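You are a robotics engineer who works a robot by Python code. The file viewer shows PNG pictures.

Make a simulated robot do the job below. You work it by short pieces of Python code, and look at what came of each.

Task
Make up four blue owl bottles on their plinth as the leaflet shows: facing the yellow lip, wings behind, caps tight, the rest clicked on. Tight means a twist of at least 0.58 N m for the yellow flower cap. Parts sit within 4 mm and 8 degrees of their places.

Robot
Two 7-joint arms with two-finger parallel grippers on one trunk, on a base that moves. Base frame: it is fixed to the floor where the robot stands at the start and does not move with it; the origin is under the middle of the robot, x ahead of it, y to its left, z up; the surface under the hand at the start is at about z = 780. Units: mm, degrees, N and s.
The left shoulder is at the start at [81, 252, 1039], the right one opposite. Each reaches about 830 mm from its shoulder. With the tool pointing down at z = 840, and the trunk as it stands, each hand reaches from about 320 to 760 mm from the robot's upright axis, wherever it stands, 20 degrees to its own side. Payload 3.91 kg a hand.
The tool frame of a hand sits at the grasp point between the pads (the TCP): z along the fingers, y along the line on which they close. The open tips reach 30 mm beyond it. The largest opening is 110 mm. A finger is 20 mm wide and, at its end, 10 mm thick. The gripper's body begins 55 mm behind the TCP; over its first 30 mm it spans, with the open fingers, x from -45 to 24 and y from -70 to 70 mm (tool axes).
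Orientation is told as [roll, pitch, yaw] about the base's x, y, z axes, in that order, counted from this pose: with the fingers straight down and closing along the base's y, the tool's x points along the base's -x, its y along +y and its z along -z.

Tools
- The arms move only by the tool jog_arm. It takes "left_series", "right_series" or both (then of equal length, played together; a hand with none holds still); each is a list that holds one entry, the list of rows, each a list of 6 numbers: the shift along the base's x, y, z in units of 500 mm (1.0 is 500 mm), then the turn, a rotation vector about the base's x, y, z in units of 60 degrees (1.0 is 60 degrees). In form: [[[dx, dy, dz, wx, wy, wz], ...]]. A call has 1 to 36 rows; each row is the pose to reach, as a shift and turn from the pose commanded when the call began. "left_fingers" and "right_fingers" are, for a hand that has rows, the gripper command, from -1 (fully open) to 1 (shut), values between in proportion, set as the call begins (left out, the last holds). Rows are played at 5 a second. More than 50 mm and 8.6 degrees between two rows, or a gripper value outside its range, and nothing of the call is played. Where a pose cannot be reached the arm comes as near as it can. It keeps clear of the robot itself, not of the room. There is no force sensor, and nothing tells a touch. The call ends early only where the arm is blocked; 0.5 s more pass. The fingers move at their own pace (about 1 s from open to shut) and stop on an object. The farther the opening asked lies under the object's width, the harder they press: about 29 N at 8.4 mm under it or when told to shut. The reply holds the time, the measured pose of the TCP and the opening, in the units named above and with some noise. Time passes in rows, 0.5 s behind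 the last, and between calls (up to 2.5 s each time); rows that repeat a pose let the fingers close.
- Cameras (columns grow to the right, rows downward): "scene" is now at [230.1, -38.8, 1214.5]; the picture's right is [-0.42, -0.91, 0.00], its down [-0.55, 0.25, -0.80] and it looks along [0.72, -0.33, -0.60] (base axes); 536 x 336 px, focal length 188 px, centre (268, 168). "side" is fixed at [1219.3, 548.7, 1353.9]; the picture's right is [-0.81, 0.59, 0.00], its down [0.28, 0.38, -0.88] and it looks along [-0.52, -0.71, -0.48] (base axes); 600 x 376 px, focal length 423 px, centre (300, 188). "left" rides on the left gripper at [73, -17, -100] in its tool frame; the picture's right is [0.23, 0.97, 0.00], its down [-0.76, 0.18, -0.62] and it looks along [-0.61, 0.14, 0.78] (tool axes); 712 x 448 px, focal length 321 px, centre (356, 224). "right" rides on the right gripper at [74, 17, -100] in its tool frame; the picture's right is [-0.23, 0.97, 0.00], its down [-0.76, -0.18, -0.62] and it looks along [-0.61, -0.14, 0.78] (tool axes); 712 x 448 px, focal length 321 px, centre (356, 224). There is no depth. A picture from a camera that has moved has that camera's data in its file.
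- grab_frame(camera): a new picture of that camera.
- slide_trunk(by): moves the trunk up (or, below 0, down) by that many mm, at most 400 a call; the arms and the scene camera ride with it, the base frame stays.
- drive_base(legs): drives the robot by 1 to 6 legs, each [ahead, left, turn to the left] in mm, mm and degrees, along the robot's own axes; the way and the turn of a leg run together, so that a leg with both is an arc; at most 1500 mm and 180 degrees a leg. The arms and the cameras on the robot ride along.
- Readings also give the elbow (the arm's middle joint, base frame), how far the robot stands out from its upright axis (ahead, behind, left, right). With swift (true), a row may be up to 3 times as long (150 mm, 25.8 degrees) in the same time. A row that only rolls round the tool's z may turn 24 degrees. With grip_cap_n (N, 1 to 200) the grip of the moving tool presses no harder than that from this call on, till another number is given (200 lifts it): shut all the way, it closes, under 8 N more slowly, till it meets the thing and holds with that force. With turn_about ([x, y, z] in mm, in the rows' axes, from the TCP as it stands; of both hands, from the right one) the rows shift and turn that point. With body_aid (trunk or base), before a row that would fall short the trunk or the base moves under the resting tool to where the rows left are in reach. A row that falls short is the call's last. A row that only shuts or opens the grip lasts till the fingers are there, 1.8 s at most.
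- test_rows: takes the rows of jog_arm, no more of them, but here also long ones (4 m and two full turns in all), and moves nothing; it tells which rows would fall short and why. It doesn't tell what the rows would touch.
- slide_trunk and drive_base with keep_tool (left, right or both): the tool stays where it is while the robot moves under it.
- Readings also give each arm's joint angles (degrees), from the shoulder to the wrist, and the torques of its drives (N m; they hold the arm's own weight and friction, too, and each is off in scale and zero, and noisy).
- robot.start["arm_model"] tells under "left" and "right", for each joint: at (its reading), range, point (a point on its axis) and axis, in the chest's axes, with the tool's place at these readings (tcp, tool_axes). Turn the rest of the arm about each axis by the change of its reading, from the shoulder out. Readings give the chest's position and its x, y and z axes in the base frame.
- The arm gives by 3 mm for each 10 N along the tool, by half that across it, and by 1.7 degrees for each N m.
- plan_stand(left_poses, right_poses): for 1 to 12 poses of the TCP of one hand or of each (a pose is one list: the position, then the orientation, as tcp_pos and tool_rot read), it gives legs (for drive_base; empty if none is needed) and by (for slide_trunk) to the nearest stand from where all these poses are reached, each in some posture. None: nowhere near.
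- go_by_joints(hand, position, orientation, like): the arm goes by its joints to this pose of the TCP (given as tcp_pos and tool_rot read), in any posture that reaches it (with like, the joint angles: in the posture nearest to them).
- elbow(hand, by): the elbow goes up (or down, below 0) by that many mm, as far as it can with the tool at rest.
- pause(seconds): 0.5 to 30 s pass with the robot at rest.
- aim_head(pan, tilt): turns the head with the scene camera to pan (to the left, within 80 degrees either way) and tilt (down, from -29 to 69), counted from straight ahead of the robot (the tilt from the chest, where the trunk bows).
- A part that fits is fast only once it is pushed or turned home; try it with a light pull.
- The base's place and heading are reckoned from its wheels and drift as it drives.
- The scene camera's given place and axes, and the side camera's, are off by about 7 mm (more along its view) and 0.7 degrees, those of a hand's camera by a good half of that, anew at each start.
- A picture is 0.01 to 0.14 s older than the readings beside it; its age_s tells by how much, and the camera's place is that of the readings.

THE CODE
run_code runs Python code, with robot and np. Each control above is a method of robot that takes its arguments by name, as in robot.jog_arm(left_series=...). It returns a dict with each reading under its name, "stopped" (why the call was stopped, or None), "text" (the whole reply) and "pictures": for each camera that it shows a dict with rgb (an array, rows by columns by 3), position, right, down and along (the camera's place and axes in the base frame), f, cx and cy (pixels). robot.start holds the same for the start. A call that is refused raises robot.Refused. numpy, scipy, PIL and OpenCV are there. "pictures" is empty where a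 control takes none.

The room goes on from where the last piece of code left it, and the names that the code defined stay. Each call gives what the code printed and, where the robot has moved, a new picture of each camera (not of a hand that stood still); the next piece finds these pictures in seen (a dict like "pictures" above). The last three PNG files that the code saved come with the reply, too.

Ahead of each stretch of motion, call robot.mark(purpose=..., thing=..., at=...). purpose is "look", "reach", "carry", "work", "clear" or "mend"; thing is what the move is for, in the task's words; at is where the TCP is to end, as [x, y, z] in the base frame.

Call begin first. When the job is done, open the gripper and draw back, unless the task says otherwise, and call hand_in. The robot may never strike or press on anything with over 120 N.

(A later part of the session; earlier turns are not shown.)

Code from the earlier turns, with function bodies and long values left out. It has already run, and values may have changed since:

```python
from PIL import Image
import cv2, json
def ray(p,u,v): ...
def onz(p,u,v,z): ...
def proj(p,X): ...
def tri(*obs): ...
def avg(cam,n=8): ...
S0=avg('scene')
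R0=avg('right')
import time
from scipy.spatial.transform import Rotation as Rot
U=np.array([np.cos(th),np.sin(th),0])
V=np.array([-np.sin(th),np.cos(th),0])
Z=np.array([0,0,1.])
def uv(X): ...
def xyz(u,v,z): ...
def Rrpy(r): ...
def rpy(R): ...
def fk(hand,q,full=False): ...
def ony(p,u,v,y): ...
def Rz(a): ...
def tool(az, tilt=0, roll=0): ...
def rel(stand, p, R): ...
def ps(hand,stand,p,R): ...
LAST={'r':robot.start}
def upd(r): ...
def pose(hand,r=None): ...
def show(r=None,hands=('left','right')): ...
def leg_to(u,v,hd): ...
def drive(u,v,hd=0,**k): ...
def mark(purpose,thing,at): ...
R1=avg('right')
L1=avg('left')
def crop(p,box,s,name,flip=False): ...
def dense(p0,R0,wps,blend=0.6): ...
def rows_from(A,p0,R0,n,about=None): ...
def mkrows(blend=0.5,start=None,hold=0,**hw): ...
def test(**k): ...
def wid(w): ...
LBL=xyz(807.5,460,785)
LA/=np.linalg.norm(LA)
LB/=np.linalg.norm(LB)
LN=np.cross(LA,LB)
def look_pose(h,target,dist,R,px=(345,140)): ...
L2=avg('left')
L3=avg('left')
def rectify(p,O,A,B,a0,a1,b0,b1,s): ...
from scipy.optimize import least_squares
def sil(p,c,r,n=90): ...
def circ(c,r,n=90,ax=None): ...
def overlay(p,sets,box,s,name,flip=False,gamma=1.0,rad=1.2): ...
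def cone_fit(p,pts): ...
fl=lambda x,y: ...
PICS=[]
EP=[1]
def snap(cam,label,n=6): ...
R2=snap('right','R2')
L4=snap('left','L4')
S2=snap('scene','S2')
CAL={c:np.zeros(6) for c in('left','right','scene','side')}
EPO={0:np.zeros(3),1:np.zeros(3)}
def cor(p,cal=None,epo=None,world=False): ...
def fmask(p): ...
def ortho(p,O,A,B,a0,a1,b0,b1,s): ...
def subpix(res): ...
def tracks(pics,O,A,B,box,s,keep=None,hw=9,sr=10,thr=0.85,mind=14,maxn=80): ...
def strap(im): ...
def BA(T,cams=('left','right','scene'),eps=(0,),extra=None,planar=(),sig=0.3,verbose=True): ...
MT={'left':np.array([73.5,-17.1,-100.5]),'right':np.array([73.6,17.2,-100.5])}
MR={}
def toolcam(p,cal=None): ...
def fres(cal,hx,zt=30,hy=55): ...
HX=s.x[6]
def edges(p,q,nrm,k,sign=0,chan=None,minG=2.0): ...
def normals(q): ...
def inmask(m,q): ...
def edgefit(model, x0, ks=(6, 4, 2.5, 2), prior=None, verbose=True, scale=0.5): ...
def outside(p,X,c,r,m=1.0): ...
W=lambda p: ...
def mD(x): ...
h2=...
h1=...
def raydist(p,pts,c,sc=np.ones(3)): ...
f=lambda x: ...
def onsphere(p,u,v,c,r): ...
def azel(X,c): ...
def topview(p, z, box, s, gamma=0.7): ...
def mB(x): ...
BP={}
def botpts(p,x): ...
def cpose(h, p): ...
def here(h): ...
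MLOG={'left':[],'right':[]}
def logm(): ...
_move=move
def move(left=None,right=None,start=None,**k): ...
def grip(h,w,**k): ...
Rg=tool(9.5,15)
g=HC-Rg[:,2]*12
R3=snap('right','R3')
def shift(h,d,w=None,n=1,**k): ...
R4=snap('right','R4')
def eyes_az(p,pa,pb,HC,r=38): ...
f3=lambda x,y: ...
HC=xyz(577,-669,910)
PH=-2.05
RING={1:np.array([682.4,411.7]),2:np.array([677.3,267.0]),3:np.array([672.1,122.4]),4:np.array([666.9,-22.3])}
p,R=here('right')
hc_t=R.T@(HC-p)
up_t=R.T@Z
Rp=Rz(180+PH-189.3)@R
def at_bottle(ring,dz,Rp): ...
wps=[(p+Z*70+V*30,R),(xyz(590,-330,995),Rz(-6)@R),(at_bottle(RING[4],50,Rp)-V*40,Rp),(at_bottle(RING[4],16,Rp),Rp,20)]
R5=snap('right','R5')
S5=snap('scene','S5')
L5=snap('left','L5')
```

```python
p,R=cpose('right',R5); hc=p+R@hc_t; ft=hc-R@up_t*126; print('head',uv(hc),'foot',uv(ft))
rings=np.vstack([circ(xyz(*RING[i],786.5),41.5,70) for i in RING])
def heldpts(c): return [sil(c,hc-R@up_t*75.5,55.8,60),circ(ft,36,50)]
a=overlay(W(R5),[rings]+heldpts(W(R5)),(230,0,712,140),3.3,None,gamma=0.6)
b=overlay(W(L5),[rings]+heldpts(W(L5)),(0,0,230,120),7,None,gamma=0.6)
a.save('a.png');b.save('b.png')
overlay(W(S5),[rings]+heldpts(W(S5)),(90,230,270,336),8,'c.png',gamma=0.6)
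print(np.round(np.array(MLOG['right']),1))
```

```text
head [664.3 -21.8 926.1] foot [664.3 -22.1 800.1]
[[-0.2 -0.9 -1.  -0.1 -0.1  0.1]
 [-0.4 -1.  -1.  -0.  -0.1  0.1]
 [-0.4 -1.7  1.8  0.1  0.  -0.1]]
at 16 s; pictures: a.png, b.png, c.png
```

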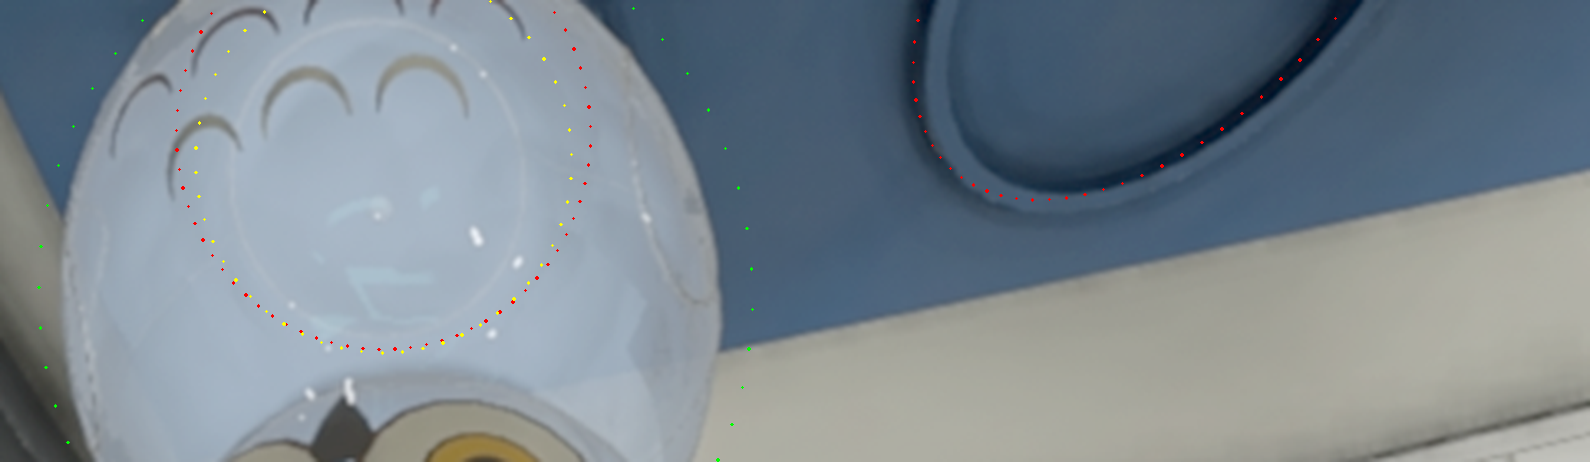

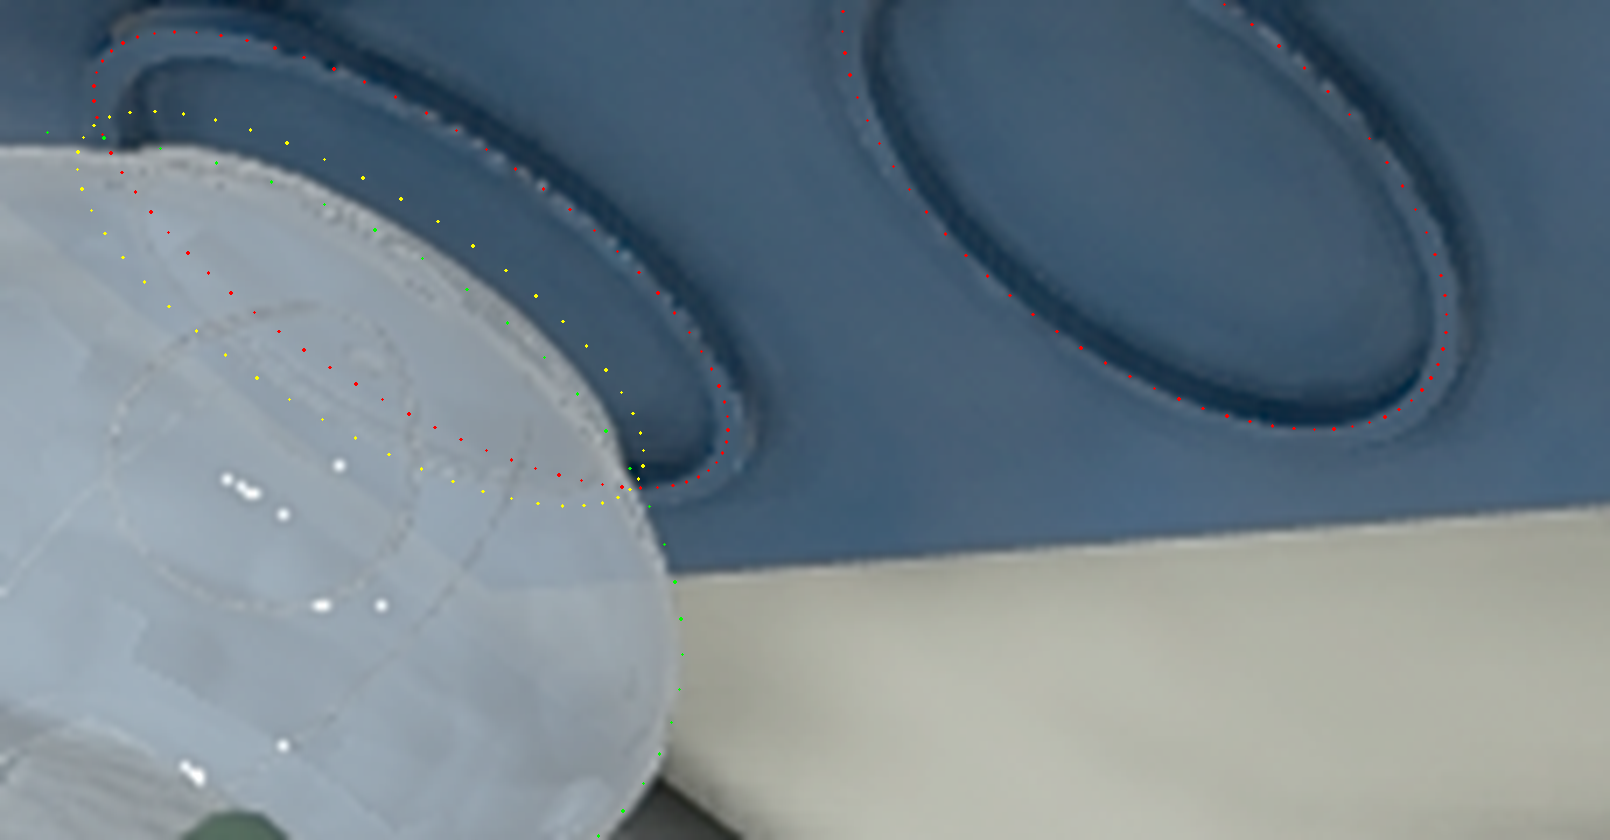

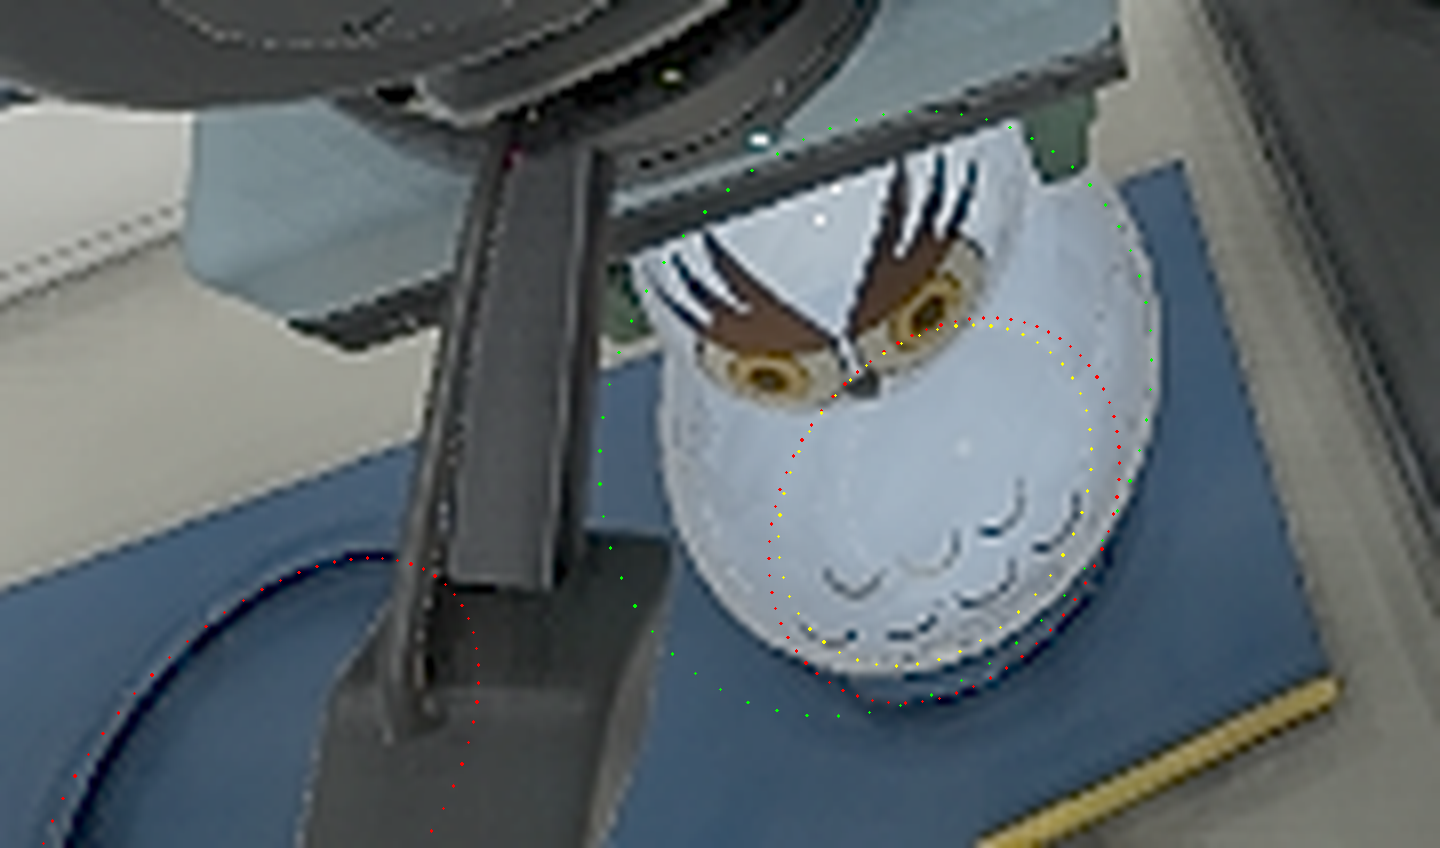

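```python
def fmask(p):
    m=np.ones(p['rgb'].shape[:2],np.uint8)
    if p['cam'] in('left','right'):
        c=toolcam(p); w=p.get('w',110)/2
        for sg in(-1,1):
            P_=np.array([[x,sg*y,z] for x in(-12,12) for y,z in((w-1.5,32),(w+11,32),(w+19,-5),(w+20,-50),(w-1.5,-50))],float)
            cv2.fillConvexPoly(m,cv2.convexHull(proj(c,P_).astype(np.int32)),0)
        poly=np.array([(0,448),(0,290),(15,255),(60,228),(120,240),(178,258),(500,303),(600,315),(712,400),(712,448)])
        if p['cam']=='right': poly=np.array([(0,448),(50,420),(100,335),(222,316),(535,280),(590,260),(640,255),(690,285),(712,370),(712,448)])
        cv2.fillPoly(m,[poly],0)
    for poly in p.get('hide',[]): cv2.fillPoly(m,[np.array(poly,np.int32)],0)
    return m
R5['hide']=R4['hide']=R3['hide']=[[(240,0),(460,0),(465,330),(240,330)]]
S5['hide']=[[(60,110),(220,65),(400,60),(536,110),(536,336),(440,280),(380,180),(300,200),(240,230),(245,336),(130,336),(120,260),(60,240)]]
TR,_=tracks([R1,R2,R0,R3,R5,S2,S5,S0],Z*785,U,V,(440,800,-780,-180),2,keep=strap,hw=8,thr=0.88)
TL,_=tracks([L1,L4,L2,L3,R5,S2,S0],LBL,LA,LB,(-10,430,-10,310),2,hw=9,thr=0.88,mind=18,maxn=50)
from collections import Counter
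print(len(TR),Counter(o[0]['label'] for t in TR for o in t['obs'])); print(len(TL),Counter(o[0]['label'] for t in TL for o in t['obs']))
import inspect
def BA(T,cams=('left','right','scene'),eps=(0,),extra=None,planar=(),sig=0.3,verbose=True,ps=.25,rs=.04):
    pics={id(p):p for t in T for p,q in t['obs']}; keys=list(pics); kix={k:i for i,k in enumerate(keys)}
    OB={k:([],[]) for k in keys}
    for n,t in enumerate(T):
        for p,q in t['obs']: OB[id(p)][0].append(n);OB[id(p)][1].append(q)
    nc,ne,npc=len(cams),len(eps),len(keys); o=6*nc+3*ne
    def unpack(x):
        cal=dict(CAL);epo=dict(EPO)
        for i,c in enumerate(cams): cal[c]=x[6*i:6*i+6]
        for i,e in enumerate(eps): epo[e]=x[6*nc+3*i:6*nc+3*i+3]
        return cal,epo,x[o:o+6*npc].reshape(-1,6),x[o+6*npc:].reshape(-1,3)
    def f(x,split=False):
        cal,epo,dp,X=unpack(x); r=[];d={}
        for k in keys:
            p=pics[k]; c2=dict(cal); c2[p['cam']]=cal[p['cam']]+dp[kix[k]]
            e=proj(cor(p,c2,epo,True),X[OB[k][0]])-np.array(OB[k][1])
            if split:
                Rc=np.stack([p['right'],p['down'],p['along']],1)
                d[p['label']]=(round(float(np.median(np.abs(e))),2),np.round(uv(Rc@dp[kix[k]][:3]),1).tolist(),np.round(uv(Rc@dp[kix[k]][3:]),2).tolist())
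            e=e.ravel()/sig; r.append(np.sign(e)*np.sqrt(4*np.log1p(e*e/4)))
        if split: return d
        for c in cams: r.append(cal[c]/(np.array([3,3,3,.4,.4,.4]) if c in('left','right') else np.array([5,5,8,.6,.6,.6])))
        for e in eps: r.append(epo[e]/np.array([15,15,1.5]))
        r.append((dp/np.array([ps]*3+[rs]*3)).ravel())
        for idx,tol in planar: r.append((X[idx,2]-X[idx,2].mean())/tol)
        if extra: r.append(extra(cal))
        return np.concatenate(r)
    x0=np.concatenate([CAL[c] for c in cams]+[EPO[e] for e in eps]+[np.zeros(6*npc)]+[t['X'] for t in T])
    s=least_squares(f,x0,method='trf',x_scale='jac',max_nfev=20)
    cal,epo,dp,X=unpack(s.x); sd=np.sqrt(np.diag(np.linalg.pinv(s.jac.T@s.jac)))
    if verbose:
        for i,c in enumerate(cams): print(c,np.round(cal[c],2).tolist(),'+-',np.round(sd[6*i:6*i+6],2).tolist())
        print({e:np.round(epo[e],2).tolist() for e in eps},'cost',s.cost)
        for a,b in f(s.x,True).items(): print('  ',a,b)
    return cal,epo,X
t0=time.time()
cal,epo,X=BA(TR+TL,planar=[(np.arange(len(TR)),0.8)],extra=lambda c:fres(c,HX)/1.2,ps=0.8,rs=0.08)
print(time.time()-t0,np.round(fres(cal,HX),1),np.percentile(X[:len(TR),2],[10,50,90]))
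```

```text
64 Counter({'R0': 56, 'S2': 53, 'R1': 43, 'S0': 42, 'S5': 36, 'R2': 21, 'R3': 12, 'R5': 9})
73 Counter({'L4': 63, 'S0': 51, 'S2': 50, 'L3': 28, 'L2': 26, 'L1': 21, 'R5': 7})
left [1.22, -2.17, 3.85, 0.09, 0.02, -0.3] +- [0.45, 0.48, 0.58, 0.15, 0.12, 0.09]
right [-1.81, -5.74, 3.3, -0.03, 0.0, -0.36] +- [0.35, 0.46, 0.6, 0.13, 0.08, 0.07]
scene [6.52, 4.31, 9.42, 0.22, -0.33, 0.26] +- [1.05, 1.18, 0.81, 0.12, 0.09, 0.07]
{0: [-1.68, 3.9, 0.6]} cost 65.06000187951511
   R1 (0.03, [0.1, 0.5, -0.2], [0.05, -0.01, -0.02])
   R0 (0.05, [0.3, 0.3, 0.7], [0.0, -0.05, -0.0])
   S2 (0.04, [0.3, -0.0, -0.3], [-0.01, 0.01, 0.02])
   S5 (0.05, [0.1, 0.0, -0.1], [-0.0, 0.01, 0.01])
   S0 (0.05, [-0.3, -0.3, 0.2], [0.02, -0.01, -0.03])
   R2 (0.04, [0.5, -0.3, -0.1], [-0.03, -0.02, -0.0])
   R3 (0.05, [-1.2, -0.2, 0.1], [0.02, 0.04, -0.03])
   R5 (0.03, [0.3, -0.5, -0.5], [-0.06, 0.03, 0.06])
   L1 (0.04, [0.1, 0.2, 0.2], [-0.01, -0.01, 0.04])
   L4 (0.02, [0.1, 0.1, 0.2], [0.01, -0.01, 0.0])
   L3 (0.02, [0.7, -0.5, 0.2], [0.01, -0.02, -0.03])
   L2 (0.01, [-0.9, 0.6, -0.5], [0.0, 0.04, 0.01])
24.96559762954712 [ 0.1  0.2  0.3 -0.2 -0.1 -0.2 -0.6 -0.2  0.3 -1.2  0.2  0.  -0.   0.9 -0.5 -0.3] [783.1 783.3 783.8]
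at 16 s; pictures: none, as the robot has not moved
```

```python
CAL.update(cal);EPO.update(epo)
def plframe(x):
    c=xyz(x[0],x[1],0); B=Rz(x[2]); return c,B@U,B@V
PLM=dict(pitch=144.8,zt=786.,zp=782.5,hl=286.,back=65.,ri=39.5,ro=43.5)
def rectpts(c,a,b,m):
    t=np.linspace(0,1,60,endpoint=False)[:,None];t2=np.linspace(0,1,16,endpoint=False)[:,None]
    P_=[c+a*m['back']+b*m['hl'],c+a*m['back']-b*m['hl'],c-a*66-b*m['hl'],c-a*66+b*m['hl']]
    X=np.vstack([P_[0]+(P_[1]-P_[0])*t,P_[1]+(P_[2]-P_[1])*t2,P_[2]+(P_[3]-P_[2])*t,P_[3]+(P_[0]-P_[3])*t2])+Z*m['zp']
    side=np.r_[np.zeros(60),np.ones(16),2*np.ones(60),3*np.ones(16)]; k=np.ones(152,bool); k[[0,1,59,60,61,75,76,135,136,137,151]]=False
    return X,side,k
def hidden_by(p,X,occ):
    k=np.ones(len(X),bool)
    for c,r in occ: k&=outside(p,X,c,r,3)
    return k
def plmodel(cams,x,m,occ=(),rings=(1,2,3,4)):
    c,a,b=plframe(x); out=[]
    for p in cams:
        mk=cv2.erode(fmask(p),np.ones((7,7),np.uint8)); o=p['position']
        vis=lambda X:inmask(mk,proj(p,X))&((X-o)@p['along']>30)&hidden_by(p,X,p.get('occ',occ))
        for i in rings:
            cc=c+b*m['pitch']*(2.5-i)+Z*m['zt']
            if (cc-o)@p['along']<80: continue
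            for r,sg in((m['ri'],1),(m['ro'],-1)):
                X=circ(cc,r,60); d=X-o; d/=np.linalg.norm(d,axis=1)[:,None]
                out.append((p,X,vis(X)&(sg*((X-cc)/r*d).sum(1)>0.25),dict(chan=(0.3,0.5,0.8),sign=sg,minG=1.5)))
        X,side,k=rectpts(c,a,b,m)
        k&=(side==0)|((side==1)&((o-c)@b>-m['hl']))|((side==3)&((o-c)@b<m['hl']))
        X=X.copy(); bad=(X-o)@p['along']<30; X[bad]=o+p['along']*30+(X[bad]-o-np.outer((X[bad]-o)@p['along'],p['along']))
        out.append((p,X,vis(X)&k&~bad,dict(chan=(0.8,0.6,0),sign=1,minG=6)))
    return out
R5['occ']=[]
cs=[W(p) for p in (L1,L4,R5,S2,S0)]
keys=list(PLM)
x=edgefit(lambda x:plmodel(cs,x[:3],dict(zip(keys,x[3:]))),[674.7,194.7,-2.05]+[PLM[k] for k in keys],ks=(4,3,2,1.5))
print(np.round(x,2).tolist()); PLM=dict(zip(keys,x[3:])); PL=x[:3].copy()
for p in cs:
    print(p['label'],edgefit(lambda x:plmodel([p],x,PLM),PL,ks=(3,2,1.5),prior=lambda x:(x-PL)*[.02,.02,.2]))
def ringc(i,pl=None):
    c,a,b=plframe(PL if pl is None else pl); return c+b*PLM['pitch']*(2.5-i)
print([uv(ringc(i)) for i in (1,2,3,4)])
cams=[W(R1),W(R2),W(R0),W(R3)]
x=edgefit(mD,[577,-669,834,55.8,910,37.7],ks=(3,2.5,2,1.5)); print(x)
ims=[overlay(p,[sil(p,xyz(*x[:3]),x[3]),sil(p,xyz(x[0],x[1],x[4]),x[5]),circ(xyz(x[0],x[1],957),18)],b,3,None) for p,b in((cams[0],(30,0,260,320)),(cams[1],(250,0,440,320)),(cams[3],(235,0,475,320)))]
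Image.fromarray(np.hstack(ims)).save('a.png')
```

```text
fit n 782 med 0.15 inl 0.96
[674.46, 196.92, -2.25, 143.59, 788.4, 781.35, 289.7, 65.01, 39.36, 43.04]
fit n 152 med 0.14 inl 1.0
L1 [674.4 196.9  -2.3]
fit n 208 med 0.13 inl 0.99
L4 [674.3 196.9  -2.2]
fit n 44 med 0.12 inl 0.95
R5 [675.4 197.7  -2.4]
fit n 118 med 0.1 inl 1.0
S2 [674.6 196.5  -2.3]
fit n 275 med 0.12 inl 1.0
S0 [674.8 197.   -2.2]
[array([682.9, 412.1,   0. ]), array([677.3, 268.7,   0. ]), array([671.6, 125.2,   0. ]), array([666. , -18.3,   0. ])]
fit n 199 med 0.34 inl 0.73
[ 576.9 -669.9  833.2   55.9  908.    39.9]
at 16 s; pictures: a.png
```

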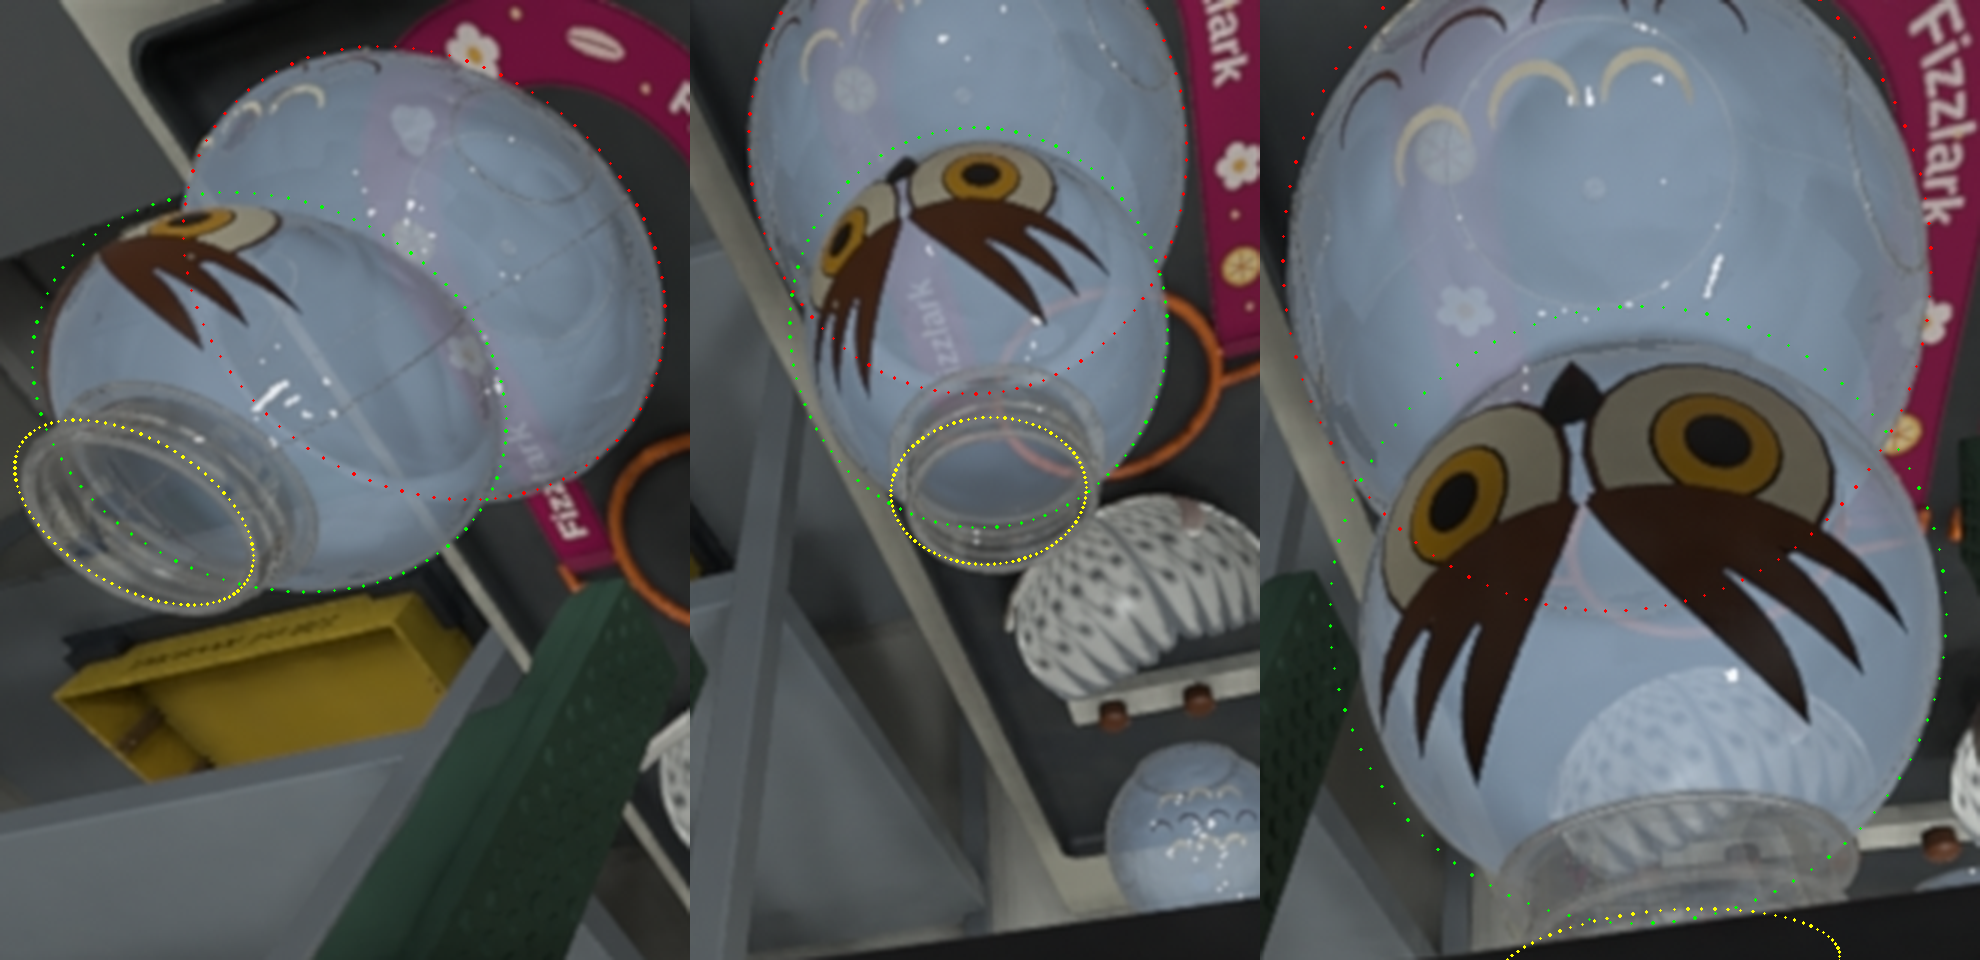

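```python
o3=lambda x,y:(235+(x-1260)/3,y/3); o2=lambda x,y:(250+(x-690)/3,y/3); o1=lambda x,y:(30+x/3,y/3)
names=['eye','t1','t2','t3']
obs=[(W(R3),[('eye',1,o3(1717,441)),('eye',-1,o3(1458,504)),('t1',1,o3(1810,724)),('t2',1,o3(1863,674)),('t3',1,o3(1907,633)),('t1',-1,o3(1476,784)),('t2',-1,o3(1421,757)),('t3',-1,o3(1382,722))]),
 (W(R2),[('eye',1,o2(981,174)),('eye',-1,o2(842,240)),('t1',1,o2(1046,325)),('t2',1,o2(1079,296)),('t3',1,o2(1109,275)),('t1',-1,o2(868,394)),('t2',-1,o2(839,390)),('t3',-1,o2(819,367))]),
 (W(R1),[('eye',1,o1(189,221)),('t1',1,o1(204,350)),('t2',1,o1(248,325)),('t3',1,o1(301,313))])]
h3=[o3(*q) for q in [(1360,660),(1385,770),(1440,840),(1500,875),(1860,835),(1915,740),(1940,620),(1915,510),(1830,400),(1740,355),(1640,342),(1500,380),(1390,500)]]
def f(x):
    c=xyz(*x[:3]);B=Rz(x[3]-180-16);T=dict(zip(names,x[5:17].reshape(4,3)));r=[];dp=np.vstack([np.zeros(3),x[17:].reshape(2,3)])
    for (p,o),d,hp in zip(obs,dp,(h3,h2,h1)):
        for n,sg,q in o: r+=list((proj(p,c+d+B@(T[n]*[1,sg,1]))-q)/0.7)
        r+=list((raydist(p,hp,c+d)-x[4])/0.5)
    return np.r_[r,x[17:]/0.8]
s=least_squares(f,np.r_[577,-669,910,189,37.5,-34,14,5,-17,18,28,-20,22,23,-20,27,17,np.zeros(6)],loss='soft_l1')
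print(np.round(s.x,1),np.round(s.fun,1))
FT=dict(zip(names,s.x[5:17].reshape(4,3))); HR=s.x[4]
HC=xyz(*s.x[:3]); p,R=cpose('right',R3); print(R.T@(HC-p),{k:np.linalg.norm(v) for k,v in FT.items()})
```

```text
[ 578.4 -668.4  909.7  189.7   38.   -35.3   14.1    5.4  -17.5   17.8   29.2  -17.6   24.3   24.4  -15.7   30.1   18.4   -0.9    0.1   -1.1   -0.8
    0.6    0.7] [ 1.5  1.5 -0.2 -2.1 -0.3  0.6  0.3  0.7 -0.2 -1.1 -1.3 -1.1 -1.  -2.  -0.3  1.3  0.2  1.9  1.  -1.5 -0.2 -1.6 -0.6 -0.2  0.3 -0.1 -0.3  0.6  0.3
 -0.1  1.2  1.1 -1.  -0.4  0.1 -1.3  0.  -1.2 -0.4  0.2  0.5  0.4  0.3  0.9 10.6 -0.1 -0.4 -1.1  3.1 -1.1 -1.3  0.5  0.  -1.5 -2.2 -0.3 -0.2 -0.8
 -0.1 -0.5  0.   0.2  0.   0.5  0.2 -0.4 -0.2 -0.6  1.1  2.8  0.9  0.8 -0.2 -0.7 -0.1  1.   0.9  1.3 -0.3  0.4  0.6 -1.1  0.1 -1.4 -1.   0.8  0.9]
[-0.4  1.7 11.3] {'eye': np.float64(38.408147474535895), 't1': np.float64(38.45365380871764), 't2': np.float64(38.67961770536083), 't3': np.float64(38.564894299740885)}
at 16 s; pictures: none, as the robot has not moved
```

```python
p3,R3_=cpose('right',R3); hc_t=np.array([-0.4,0,11.3]); up_t=R3_.T@Z; fc_t=R3_.T@Rz(189.7)@U
def facing(R): w=uv(R@fc_t); return np.degrees(np.arctan2(w[1],w[0]))%360
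p,R=here('right'); print(facing(R),uv(R@up_t)*1000)
def upright(R,up_t,fc_t,az):
    A=np.stack([fc_t,np.cross(up_t,fc_t),up_t],1); f=Rz(az)@U; B=np.stack([f,np.cross(Z,f),Z],1); return B@A.T
Rp=upright(R,up_t,fc_t,180+PL[2]); c=xyz(666.4,-17.9,0)
tgt=lambda z:c+Z*z-Rp@hc_t
mark('carry','blue owl bottle',tgt(908.7))
r=move(right=[(tgt(920),Rp,10),(tgt(904),Rp,7)],blend=0.3)
R6=snap('right','R6');L6=snap('left','L6');S6=snap('scene','S6');p,R=cpose('right',R6); print('head',uv(p+R@hc_t),facing(R))
crop(L6,(0,0,230,160),6,'a.png')
```

```text
178.50177723085585 [  -0.1    3.1 1000. ]
t 17.5 stopped None base [226.1, -87.1, -15.9] chest [291.7, -105.1, 1047.7]
  right uvz [661.7 -18.1 920.5] rot [0.3, -15.6, -18.3] w 70.7 q [131.8, 14.0, -85.4, 116.7, 84.8, -96.2, 104.8] tq [9.51, -1.11, 3.81, 0.21, 0.22, 0.44, 0.07]
head [667.7 -18.9 910.5] 177.71434874337834
at 18 s; pictures: scene, right, side, a.png
```

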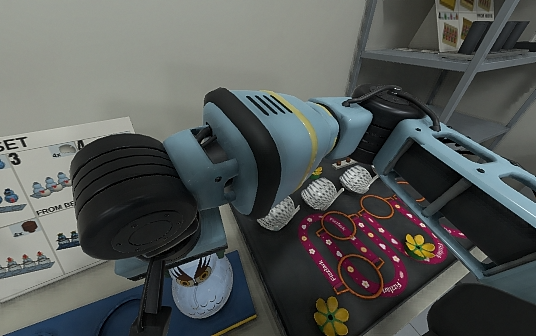

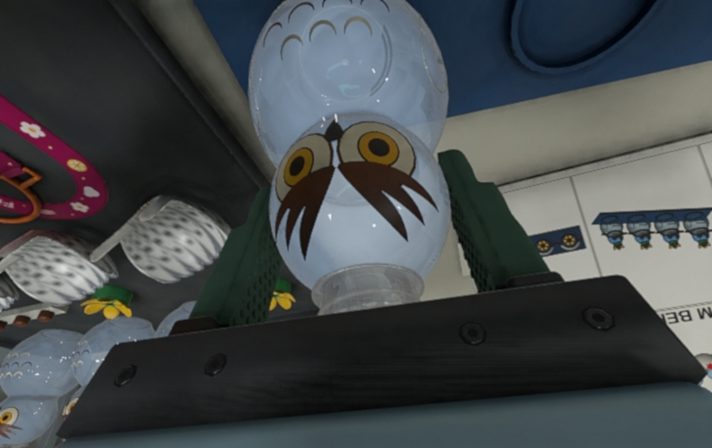

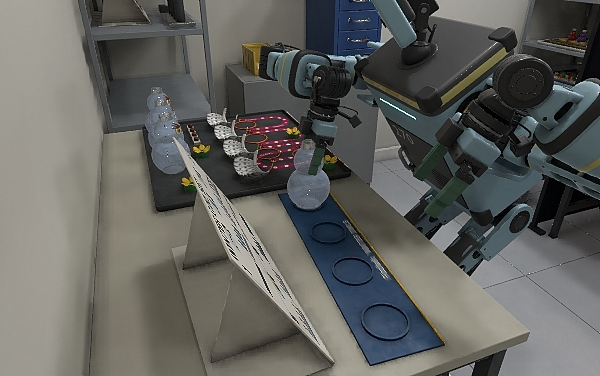

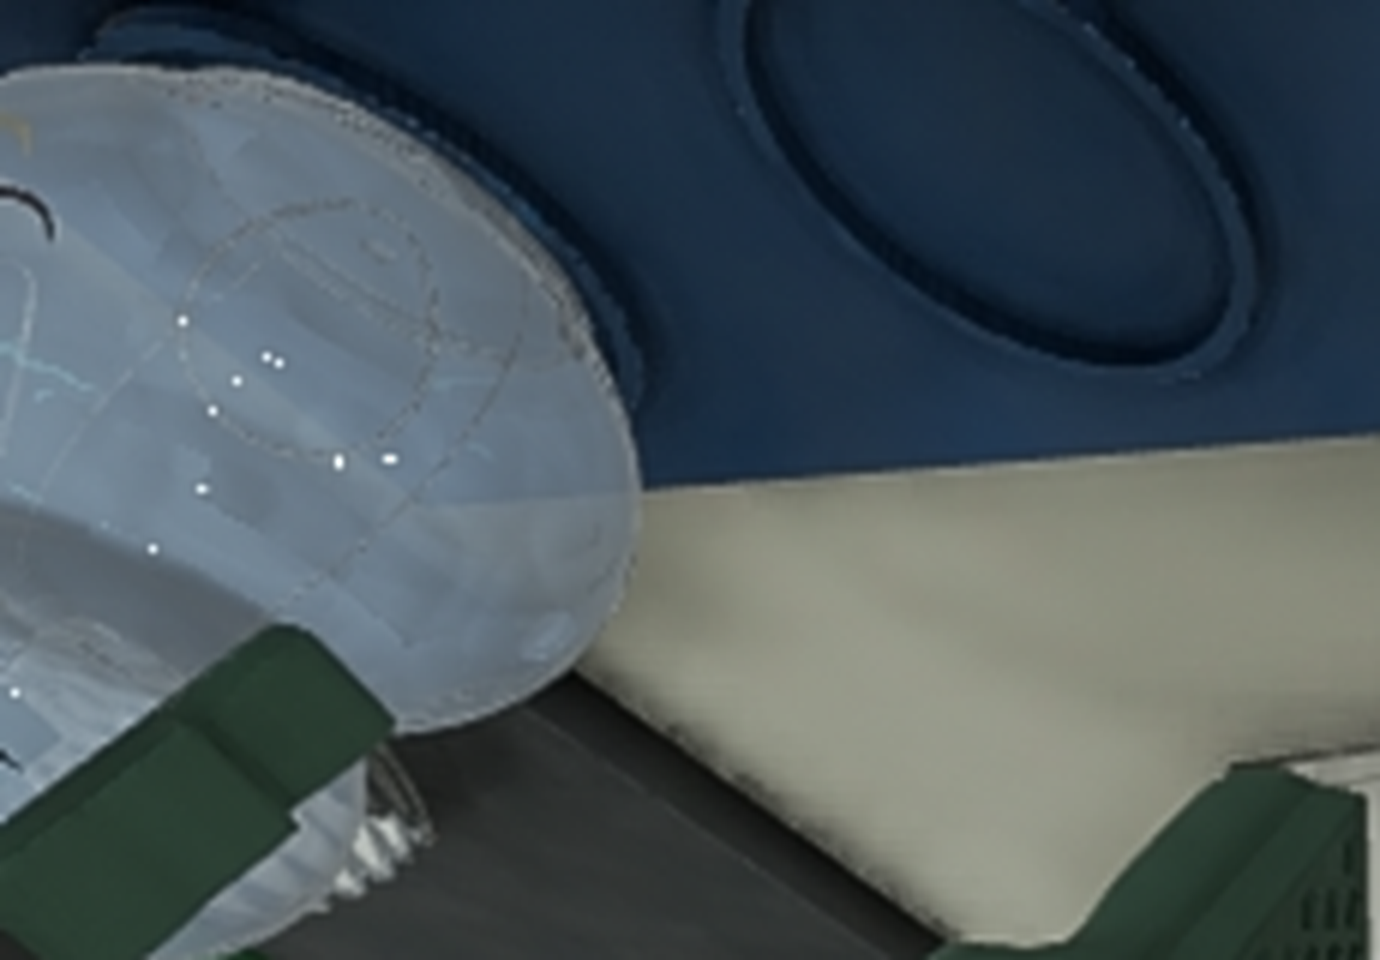

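```python
def jac(h,r):
    C=np.array(r['chest axes']).T; p,R,pts,axs=fk(h,r[h+'_joint angles'],True)
    return np.vstack([(C@np.cross(axs,p-pts).T)/1000.,C@axs.T])
def dforce(h,r1,r0):
    # change of the force (N) and torque (N m) that the hand puts on the room between two readings
    J=jac(h,r1); dt=np.array(r1[h+'_joint torques'])-np.array(r0[h+'_joint torques'])
    w=1/np.array([.4,.4,.3,.3,.12,.12,.08]); A=np.vstack([J.T*w[:,None],np.diag([0,0,0,1/.6,1/.6,1/.6])])
    F=np.linalg.lstsq(A,np.r_[dt*w,np.zeros(6)],rcond=None)[0]; return np.round(np.r_[uv(F[:3]),uv(F[3:])],1)
r6=r
mark('work','blue owl bottle',tgt(908.7))
r=shift('right',-Z*5,n=2); p,R=here('right'); print('head',uv(p+R@hc_t),dforce('right',r,r6))
R7=snap('right','R7')
for q in (R5,R6,R7): print(edgefit(lambda x:plmodel([W(q)],x,PLM),PL,ks=(3,2,1.5),prior=lambda x:(x-PL)*[.02,.02,3]))
```

```text
t 18.1 stopped None base [226.2, -87.1, -15.9] chest [291.3, -104.9, 1047.7]
  right uvz [661.9 -18.6 920.1] rot [0.6, -15.8, -18.5] w 70.7 q [131.6, 14.2, -85.4, 116.9, 84.4, -96.1, 104.8] tq [5.91, -1.54, 0.85, 0.53, 0.75, 0.47, 0.07]
head [666.2 -18.5 908.7] [ 0.2  0.4 -9.4 -0.1  0.1 -0. ]
fit n 44 med 0.13 inl 0.95
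[675.4 197.7  -2.3]
fit n 66 med 0.28 inl 0.71
[677.6 195.6  -2.3]
fit n 62 med 0.14 inl 0.82
[674.2 196.2  -2.3]
at 18 s; pictures: scene, side
```

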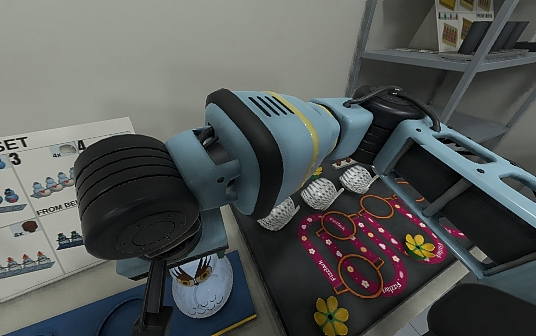

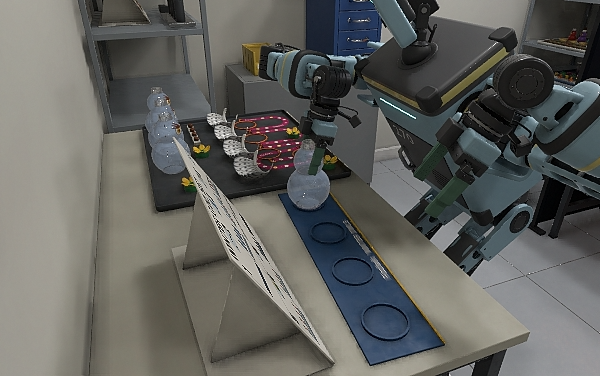

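```python
MAP=[dict(X=X_,obs=t['obs']) for X_,t in zip(X,TR+TL)]
R6['hide']=R7['hide']=R5['hide']
def pnp(p,planes,verbose=True):
    # pose error of a picture against reference pictures on known planes; returns world shift of the camera and turn
    Xs=[];qs=[]
    for refs,O,A,B,box,keep in planes:
        for ref in refs:
            T,_=tracks([ref,p],O,A,B,box,2,keep=keep,hw=7,thr=0.9,mind=10,maxn=60,sr=8)
            for t in T: Xs.append(t['X']);qs.append([q for pp,q in t['obs'] if pp is p][0])
    Xs=np.array(Xs);qs=np.array(qs);c=W(p)
    def mod(x):
        q=dict(c);B=Rot.from_rotvec(np.radians(x[3:])).as_matrix(); q.update(position=c['position']+x[:3],right=B@c['right'],down=B@c['down'],along=B@c['along']);return q
    s=least_squares(lambda x:np.r_[(proj(mod(x),Xs)-qs).ravel()/0.25,x[:3]/3,x[3:]/0.15],np.zeros(6),loss='soft_l1')
    if verbose: print(p['label'],len(Xs),'shift',uv(s.x[:3]),'turn',np.round(uv(s.x[3:]),2).tolist(),'med',np.round(np.median(np.abs(s.fun))*0.25,2))
    return mod(s.x)
XL=X[len(TR):]; c_=XL.mean(0); n_=np.linalg.svd(XL-c_)[2][2]; n_*=np.sign(n_@LN); print(n_*1000,LN*1000,(c_-LBL)@n_)
LBL=LBL+n_*((c_-LBL)@n_); LN=n_; LA=np.cross(Z,LN);LA/=np.linalg.norm(LA); LB=np.cross(LN,LA)
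planes=[([R0],Z*783.3,U,V,(440,800,-500,-180),strap),([L4,L1],LBL,LA,LB,(150,430,-10,200),None)]
for p,tc in((R5,(663.2,-23.5,935.3)),(R6,(661.7,-18.1,920.5)),(R7,(661.9,-18.6,920.1))):
    q=pnp(p,planes); print('   cam-derived tcp',uv(cpose('right',p)[0]),'image-derived',uv(cpose('right',p)[0]+q['position']-W(p)['position']),'reading',tc)
print(np.round(np.array(MLOG['right']),1),np.round(np.array(MLOG['left']),1))
```

```text
[-847.7  176.9  500.2] [-842.4  183.2  506.7] 3.372507373900961
R5 38 shift [-0.4 -0.8  0.2] turn [-0.03, 0.18, -0.03] med 0.11
   cam-derived tcp [662.4 -21.8 936.9] image-derived [662.  -22.7 937.1] reading (663.2, -23.5, 935.3)
R6 30 shift [-1.4  1.6  0.2] turn [-0.16, 0.38, -0.09] med 0.12
   cam-derived tcp [664.3 -18.8 921.2] image-derived [662.8 -17.2 921.4] reading (661.7, -18.1, 920.5)
R7 28 shift [-0.5  0.5  1.1] turn [-0.01, 0.12, -0.09] med 0.11
   cam-derived tcp [662.8 -18.4 919.5] image-derived [662.2 -17.9 920.6] reading (661.9, -18.6, 920.1)
[[-0.2 -0.9 -1.  -0.1 -0.1  0.1]
 [-0.4 -1.  -1.  -0.  -0.1  0.1]
 [-0.4 -1.7  1.8  0.1  0.  -0.1]
 [ 2.7  0.6  0.   0.   0.1 -0.2]
 [ 0.7 -0.2 -0.9 -0.1 -0.  -0.1]] [[ 0.1 -0.1 -0.3  0.1 -0.1  0. ]
 [ 0.2 -0.  -0.3  0.1 -0.1 -0. ]
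 [ 0.2 -0.  -0.3  0.1 -0.1  0. ]
 [-0.7  0.6  0.3  0.2  0.1  0.1]
 [-0.6  0.5  0.2  0.2 -0.   0.1]]
at 18 s; pictures: none, as the robot has not moved
```

```python
r7=r; L7=snap('left','L7')
mark('work','blue owl bottle',tgt(913))
r=shift('right',Z*14,n=3); p,R=here('right'); print('head',uv(p+R@hc_t),dforce('right',r,r7),dforce('right',r,r6))
L8=snap('left','L8'); R8=snap('right','R8')
a=np.hstack([np.array(overlay(q,[],(0,0,130,130),6,None,gamma=0.7)) for q in (L7,L8)]); Image.fromarray(a).save('a.png')
```

```text
t 19.1 stopped None base [226.2, -87.0, -15.9] chest [293.8, -104.7, 1047.3]
  right uvz [664.7 -18.4 922.6] rot [0.1, -15.3, -18.4] w 70.6 q [132.0, 14.0, -84.9, 116.3, 85.5, -96.7, 104.3] tq [15.05, -0.56, 6.8, -0.87, -0.33, -0.48, 0.08]
head [669.1 -19.6 911.9] [ 0.5 -0.  22.7 -0.7 -0.1 -0.2] [ 0.8  0.3 13.3 -0.8  0.  -0.2]
at 19 s; pictures: scene, right, side, a.png
```

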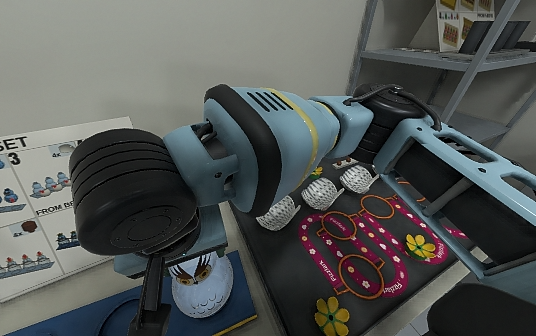

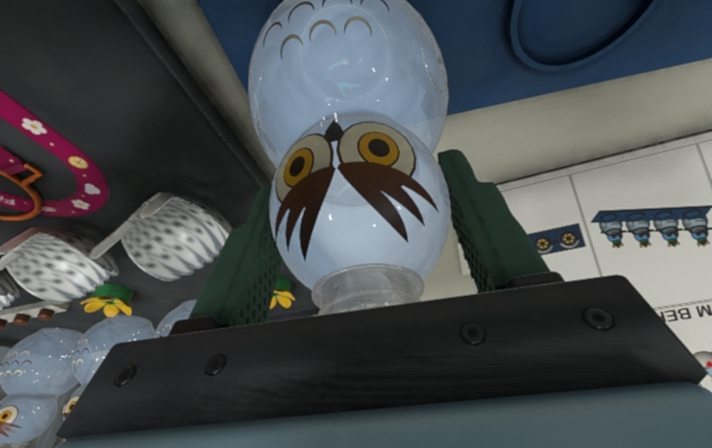

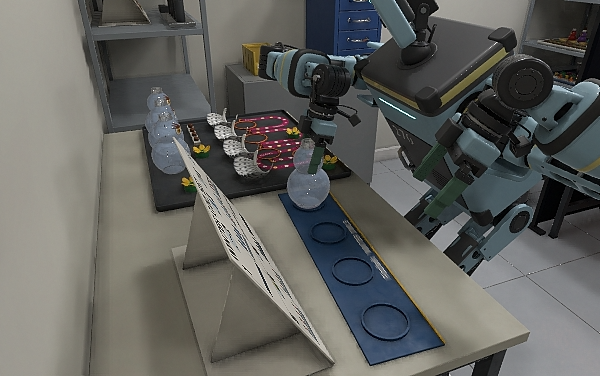

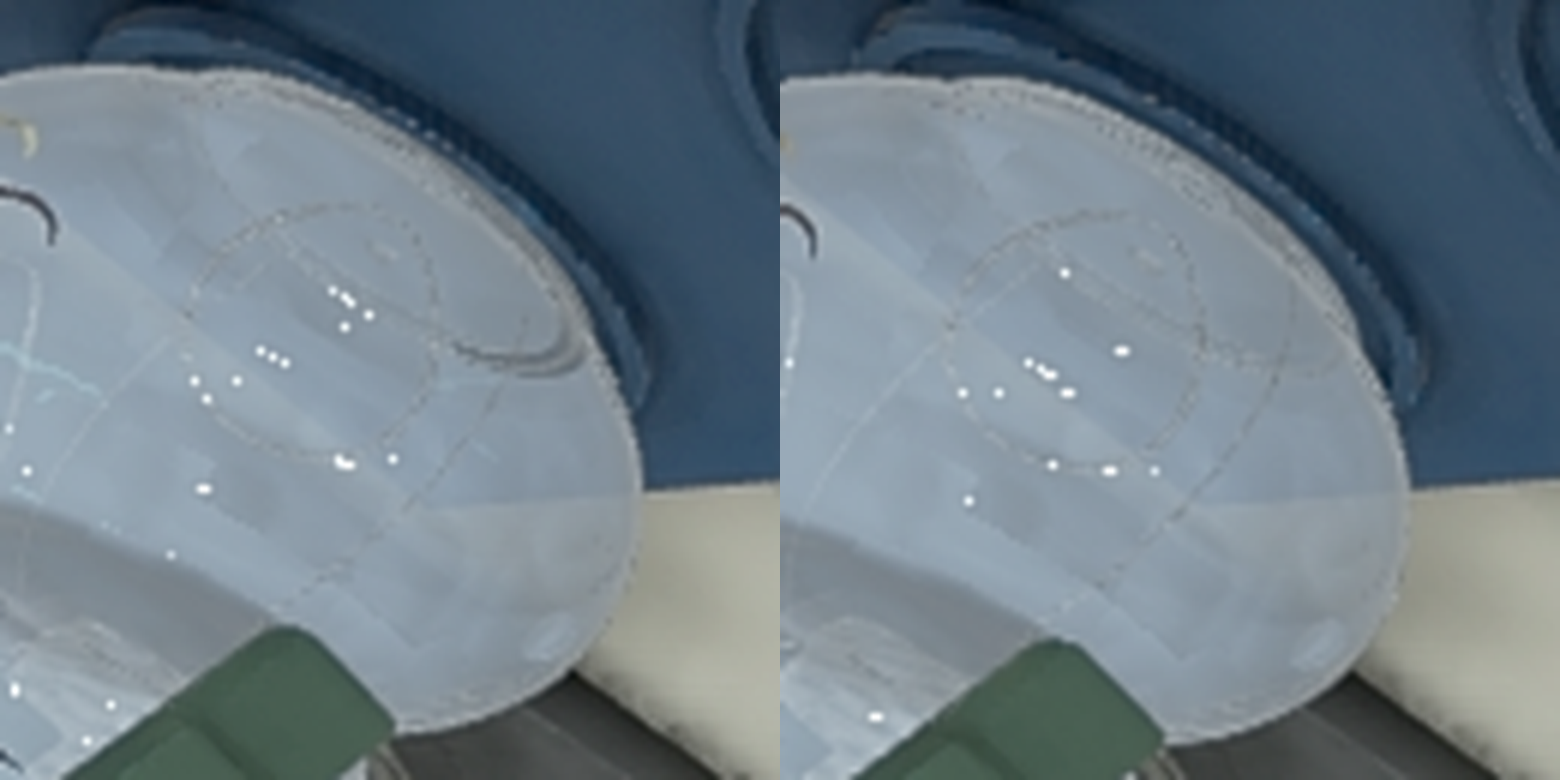

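```python
def mix(A,B,w):
    return A[0]*(1-w)+B[0]*w, Rot.from_rotvec(Rot.from_matrix(B[1]@A[1].T).as_rotvec()*w).as_matrix()@A[1]
def meas(h): return mix(pose(h),here(h),0.5)
CMD={h:meas(h) for h in('left','right')}; FREE={'left':True,'right':True}
def fused(h): return mix(meas(h),CMD[h],0.35) if FREE[h] else meas(h)
RLOG=[]
def play(rows,free=True,quiet=False,**k):
    r=upd(robot.jog_arm(**rows,**k)); hs=[a.split('_')[0] for a in rows]
    for h in hs:
        a=np.array(rows[h+'_series'][0][-1]); p,R=CMD[h]; Rn=Rot.from_rotvec(np.radians(a[3:]*60)).as_matrix()
        ta=np.array(k.get('turn_about',[0,0,0]),float)
        CMD[h]=(p+a[:3]*500+ta-Rn@ta,Rn@R); m=meas(h); fr=free if isinstance(free,bool) else free[h]; FREE[h]=fr
        e=m[0]-CMD[h][0]; er=np.degrees(Rot.from_matrix(m[1]@CMD[h][1].T).as_rotvec())
        if not quiet: print(' ',h,'at',uv(m[0]),'lag',uv(e),np.round(uv(er),1),'w',r[h+'_gripper_width'],'q',np.round(r[h+'_joint angles']).astype(int).tolist(),'tq',r[h+'_joint torques'])
        if r['stopped'] or (fr and np.linalg.norm(e)>6): CMD[h]=m
        elif fr: CMD[h]=mix(CMD[h],m,0.35)
    RLOG.append((dict(FREE),{a:b for a,b in r.items() if a!='pictures'}))
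    if r['stopped']: print('STOPPED',r['stopped'],r['text'][:600])
    extra=[l for l in r['text'].split('\n') if l.split(':')[0] not in r and l.strip()]
    if extra: print('NOTE',extra)
    return r
def move(left=None,right=None,lw=None,rw=None,blend=0.5,hold=0,free=True,**k):
    rows=mkrows(left=left,right=right,blend=blend,hold=hold,start=CMD)
    if lw is not None: k['left_fingers']=wid(lw)
    if rw is not None: k['right_fingers']=wid(rw)
    n=len(list(rows.values())[0][0]); assert n<=36,n
    return play(rows,free=free,**k)
def shift(h,d,w=None,n=1,free=False,**k):
    if w is not None: k[h+'_fingers']=wid(w)
    return play({h+'_series':[[[float(a)*(i+1)/n/500 for a in d]+[0,0,0] for i in range(n)]]},free=free,**k)
def grip(h,w,free=False,**k): return shift(h,[0,0,0],w,free=free,**k)
_test=test
def test(**k):
    k.setdefault('start',CMD); _test(**k)
def snap(cam,label,n=6):
    p=avg(cam,n); p['cam']=cam; p['ep']=EP[0]; p['label']=label; PICS.append(p)
    if cam in('left','right'):
        t,R=fused(cam); p['raw']=(p['position'],p['right'],p['down'],p['along']); Rc=R@MR[cam]
        p.update(position=t+R@MT[cam],right=Rc[:,0],down=Rc[:,1],along=Rc[:,2],tcp=(t,R),w=LAST['r'][cam+'_gripper_width'])
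    return p
def drive(u,v,hd=0,**k):
    r=upd(robot.drive_base(legs=[leg_to(u,v,hd)],**k)); EP[0]+=1; EPO[EP[0]]=EPO[EP[0]-1].copy()
    for h in CMD: CMD[h]=meas(h)
    x,y,hh=r['robot x, y, heading']; print('base',uv([x,y,0]),hh+16,'stopped',r['stopped'],{h:uv(CMD[h][0]) for h in CMD}); return r
mark('carry','blue owl bottle',tgt(909))
r=shift('right',-Z*3.5-U*1.6+V*0.7)
mark('clear','blue owl bottle',tgt(909))
r=grip('right',98,free=True)
R9=snap('right','R9')
# facings of the far bottles from the head camera
cS=W(S2);cR=W(R2)
for n in BP: BP[n]=edgefit(mB,BP[n],ks=(3,2,1.5),verbose=False)
s13=lambda x,y:(255+x/13,100+y/13)
FA={}
for n,q,sg in(('A',(358,514),1),('B',(908,390),1),('C',(1255,300),1)):
    c=xyz(*BP[n],909.7); FA[n]=azel(onsphere(cS,*s13(*q),c,38.3),c)[0]+21.8; print(n,BP[n],FA[n])
RgC=tool(FA['C']-180,45); hC=xyz(*BP['C'],909.7)
p,R=CMD['right']
wps=[(p-R[:,2]*75,R),(xyz(720,-250,1040),tool(-8,28)),(hC-RgC[:,2]*150+Z*20,RgC),(hC-RgC[:,2]*100,RgC)]
test(right=wps+[(hC-RgC[:,2]*12,RgC),(hC-RgC[:,2]*12+Z*60-U*30,RgC),(xyz(850,-450,1090),tool(-8,45)),(xyz(690,0,1110),tool(-2,45)),(xyz(662,125,1050),tool(-2,45)),(xyz(662,125,918),tool(-2,45))])
```

```text
right at [661.7 -18.2 921.4] lag [-1.9  0.   2.2] [ 0. -0. -0.] w 70.6 q [132, 14, -85, 117, 85, -97, 105] tq [14.69, -0.59, 6.69, -0.19, -0.23, -0.35, 0.04]
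  right at [661.8 -19.1 921. ] lag [-1.8 -0.9  1.9] [-0. -0. -0.] w 97.6 q [132, 14, -85, 117, 85, -97, 105] tq [14.72, -0.13, 6.9, -0.4, -0.25, -0.45, 0.09]
A [ 981. -347.] 166.70000000000002
B [ 987.5 -492.4] 199.4
C [ 991.2 -635.6] 175.8
47 rows: right hand would fall short: row 31, 32, 33, 34, 35 (row 31: the arm would meet the robot's body; short by 27.0 mm and 0.0 degrees; the last pose is in reach with the trunk moved by 50.0 mm; with body_aid the robot looks for a place from which the rows are in reach)
at 20 s; pictures: scene, right, side
```

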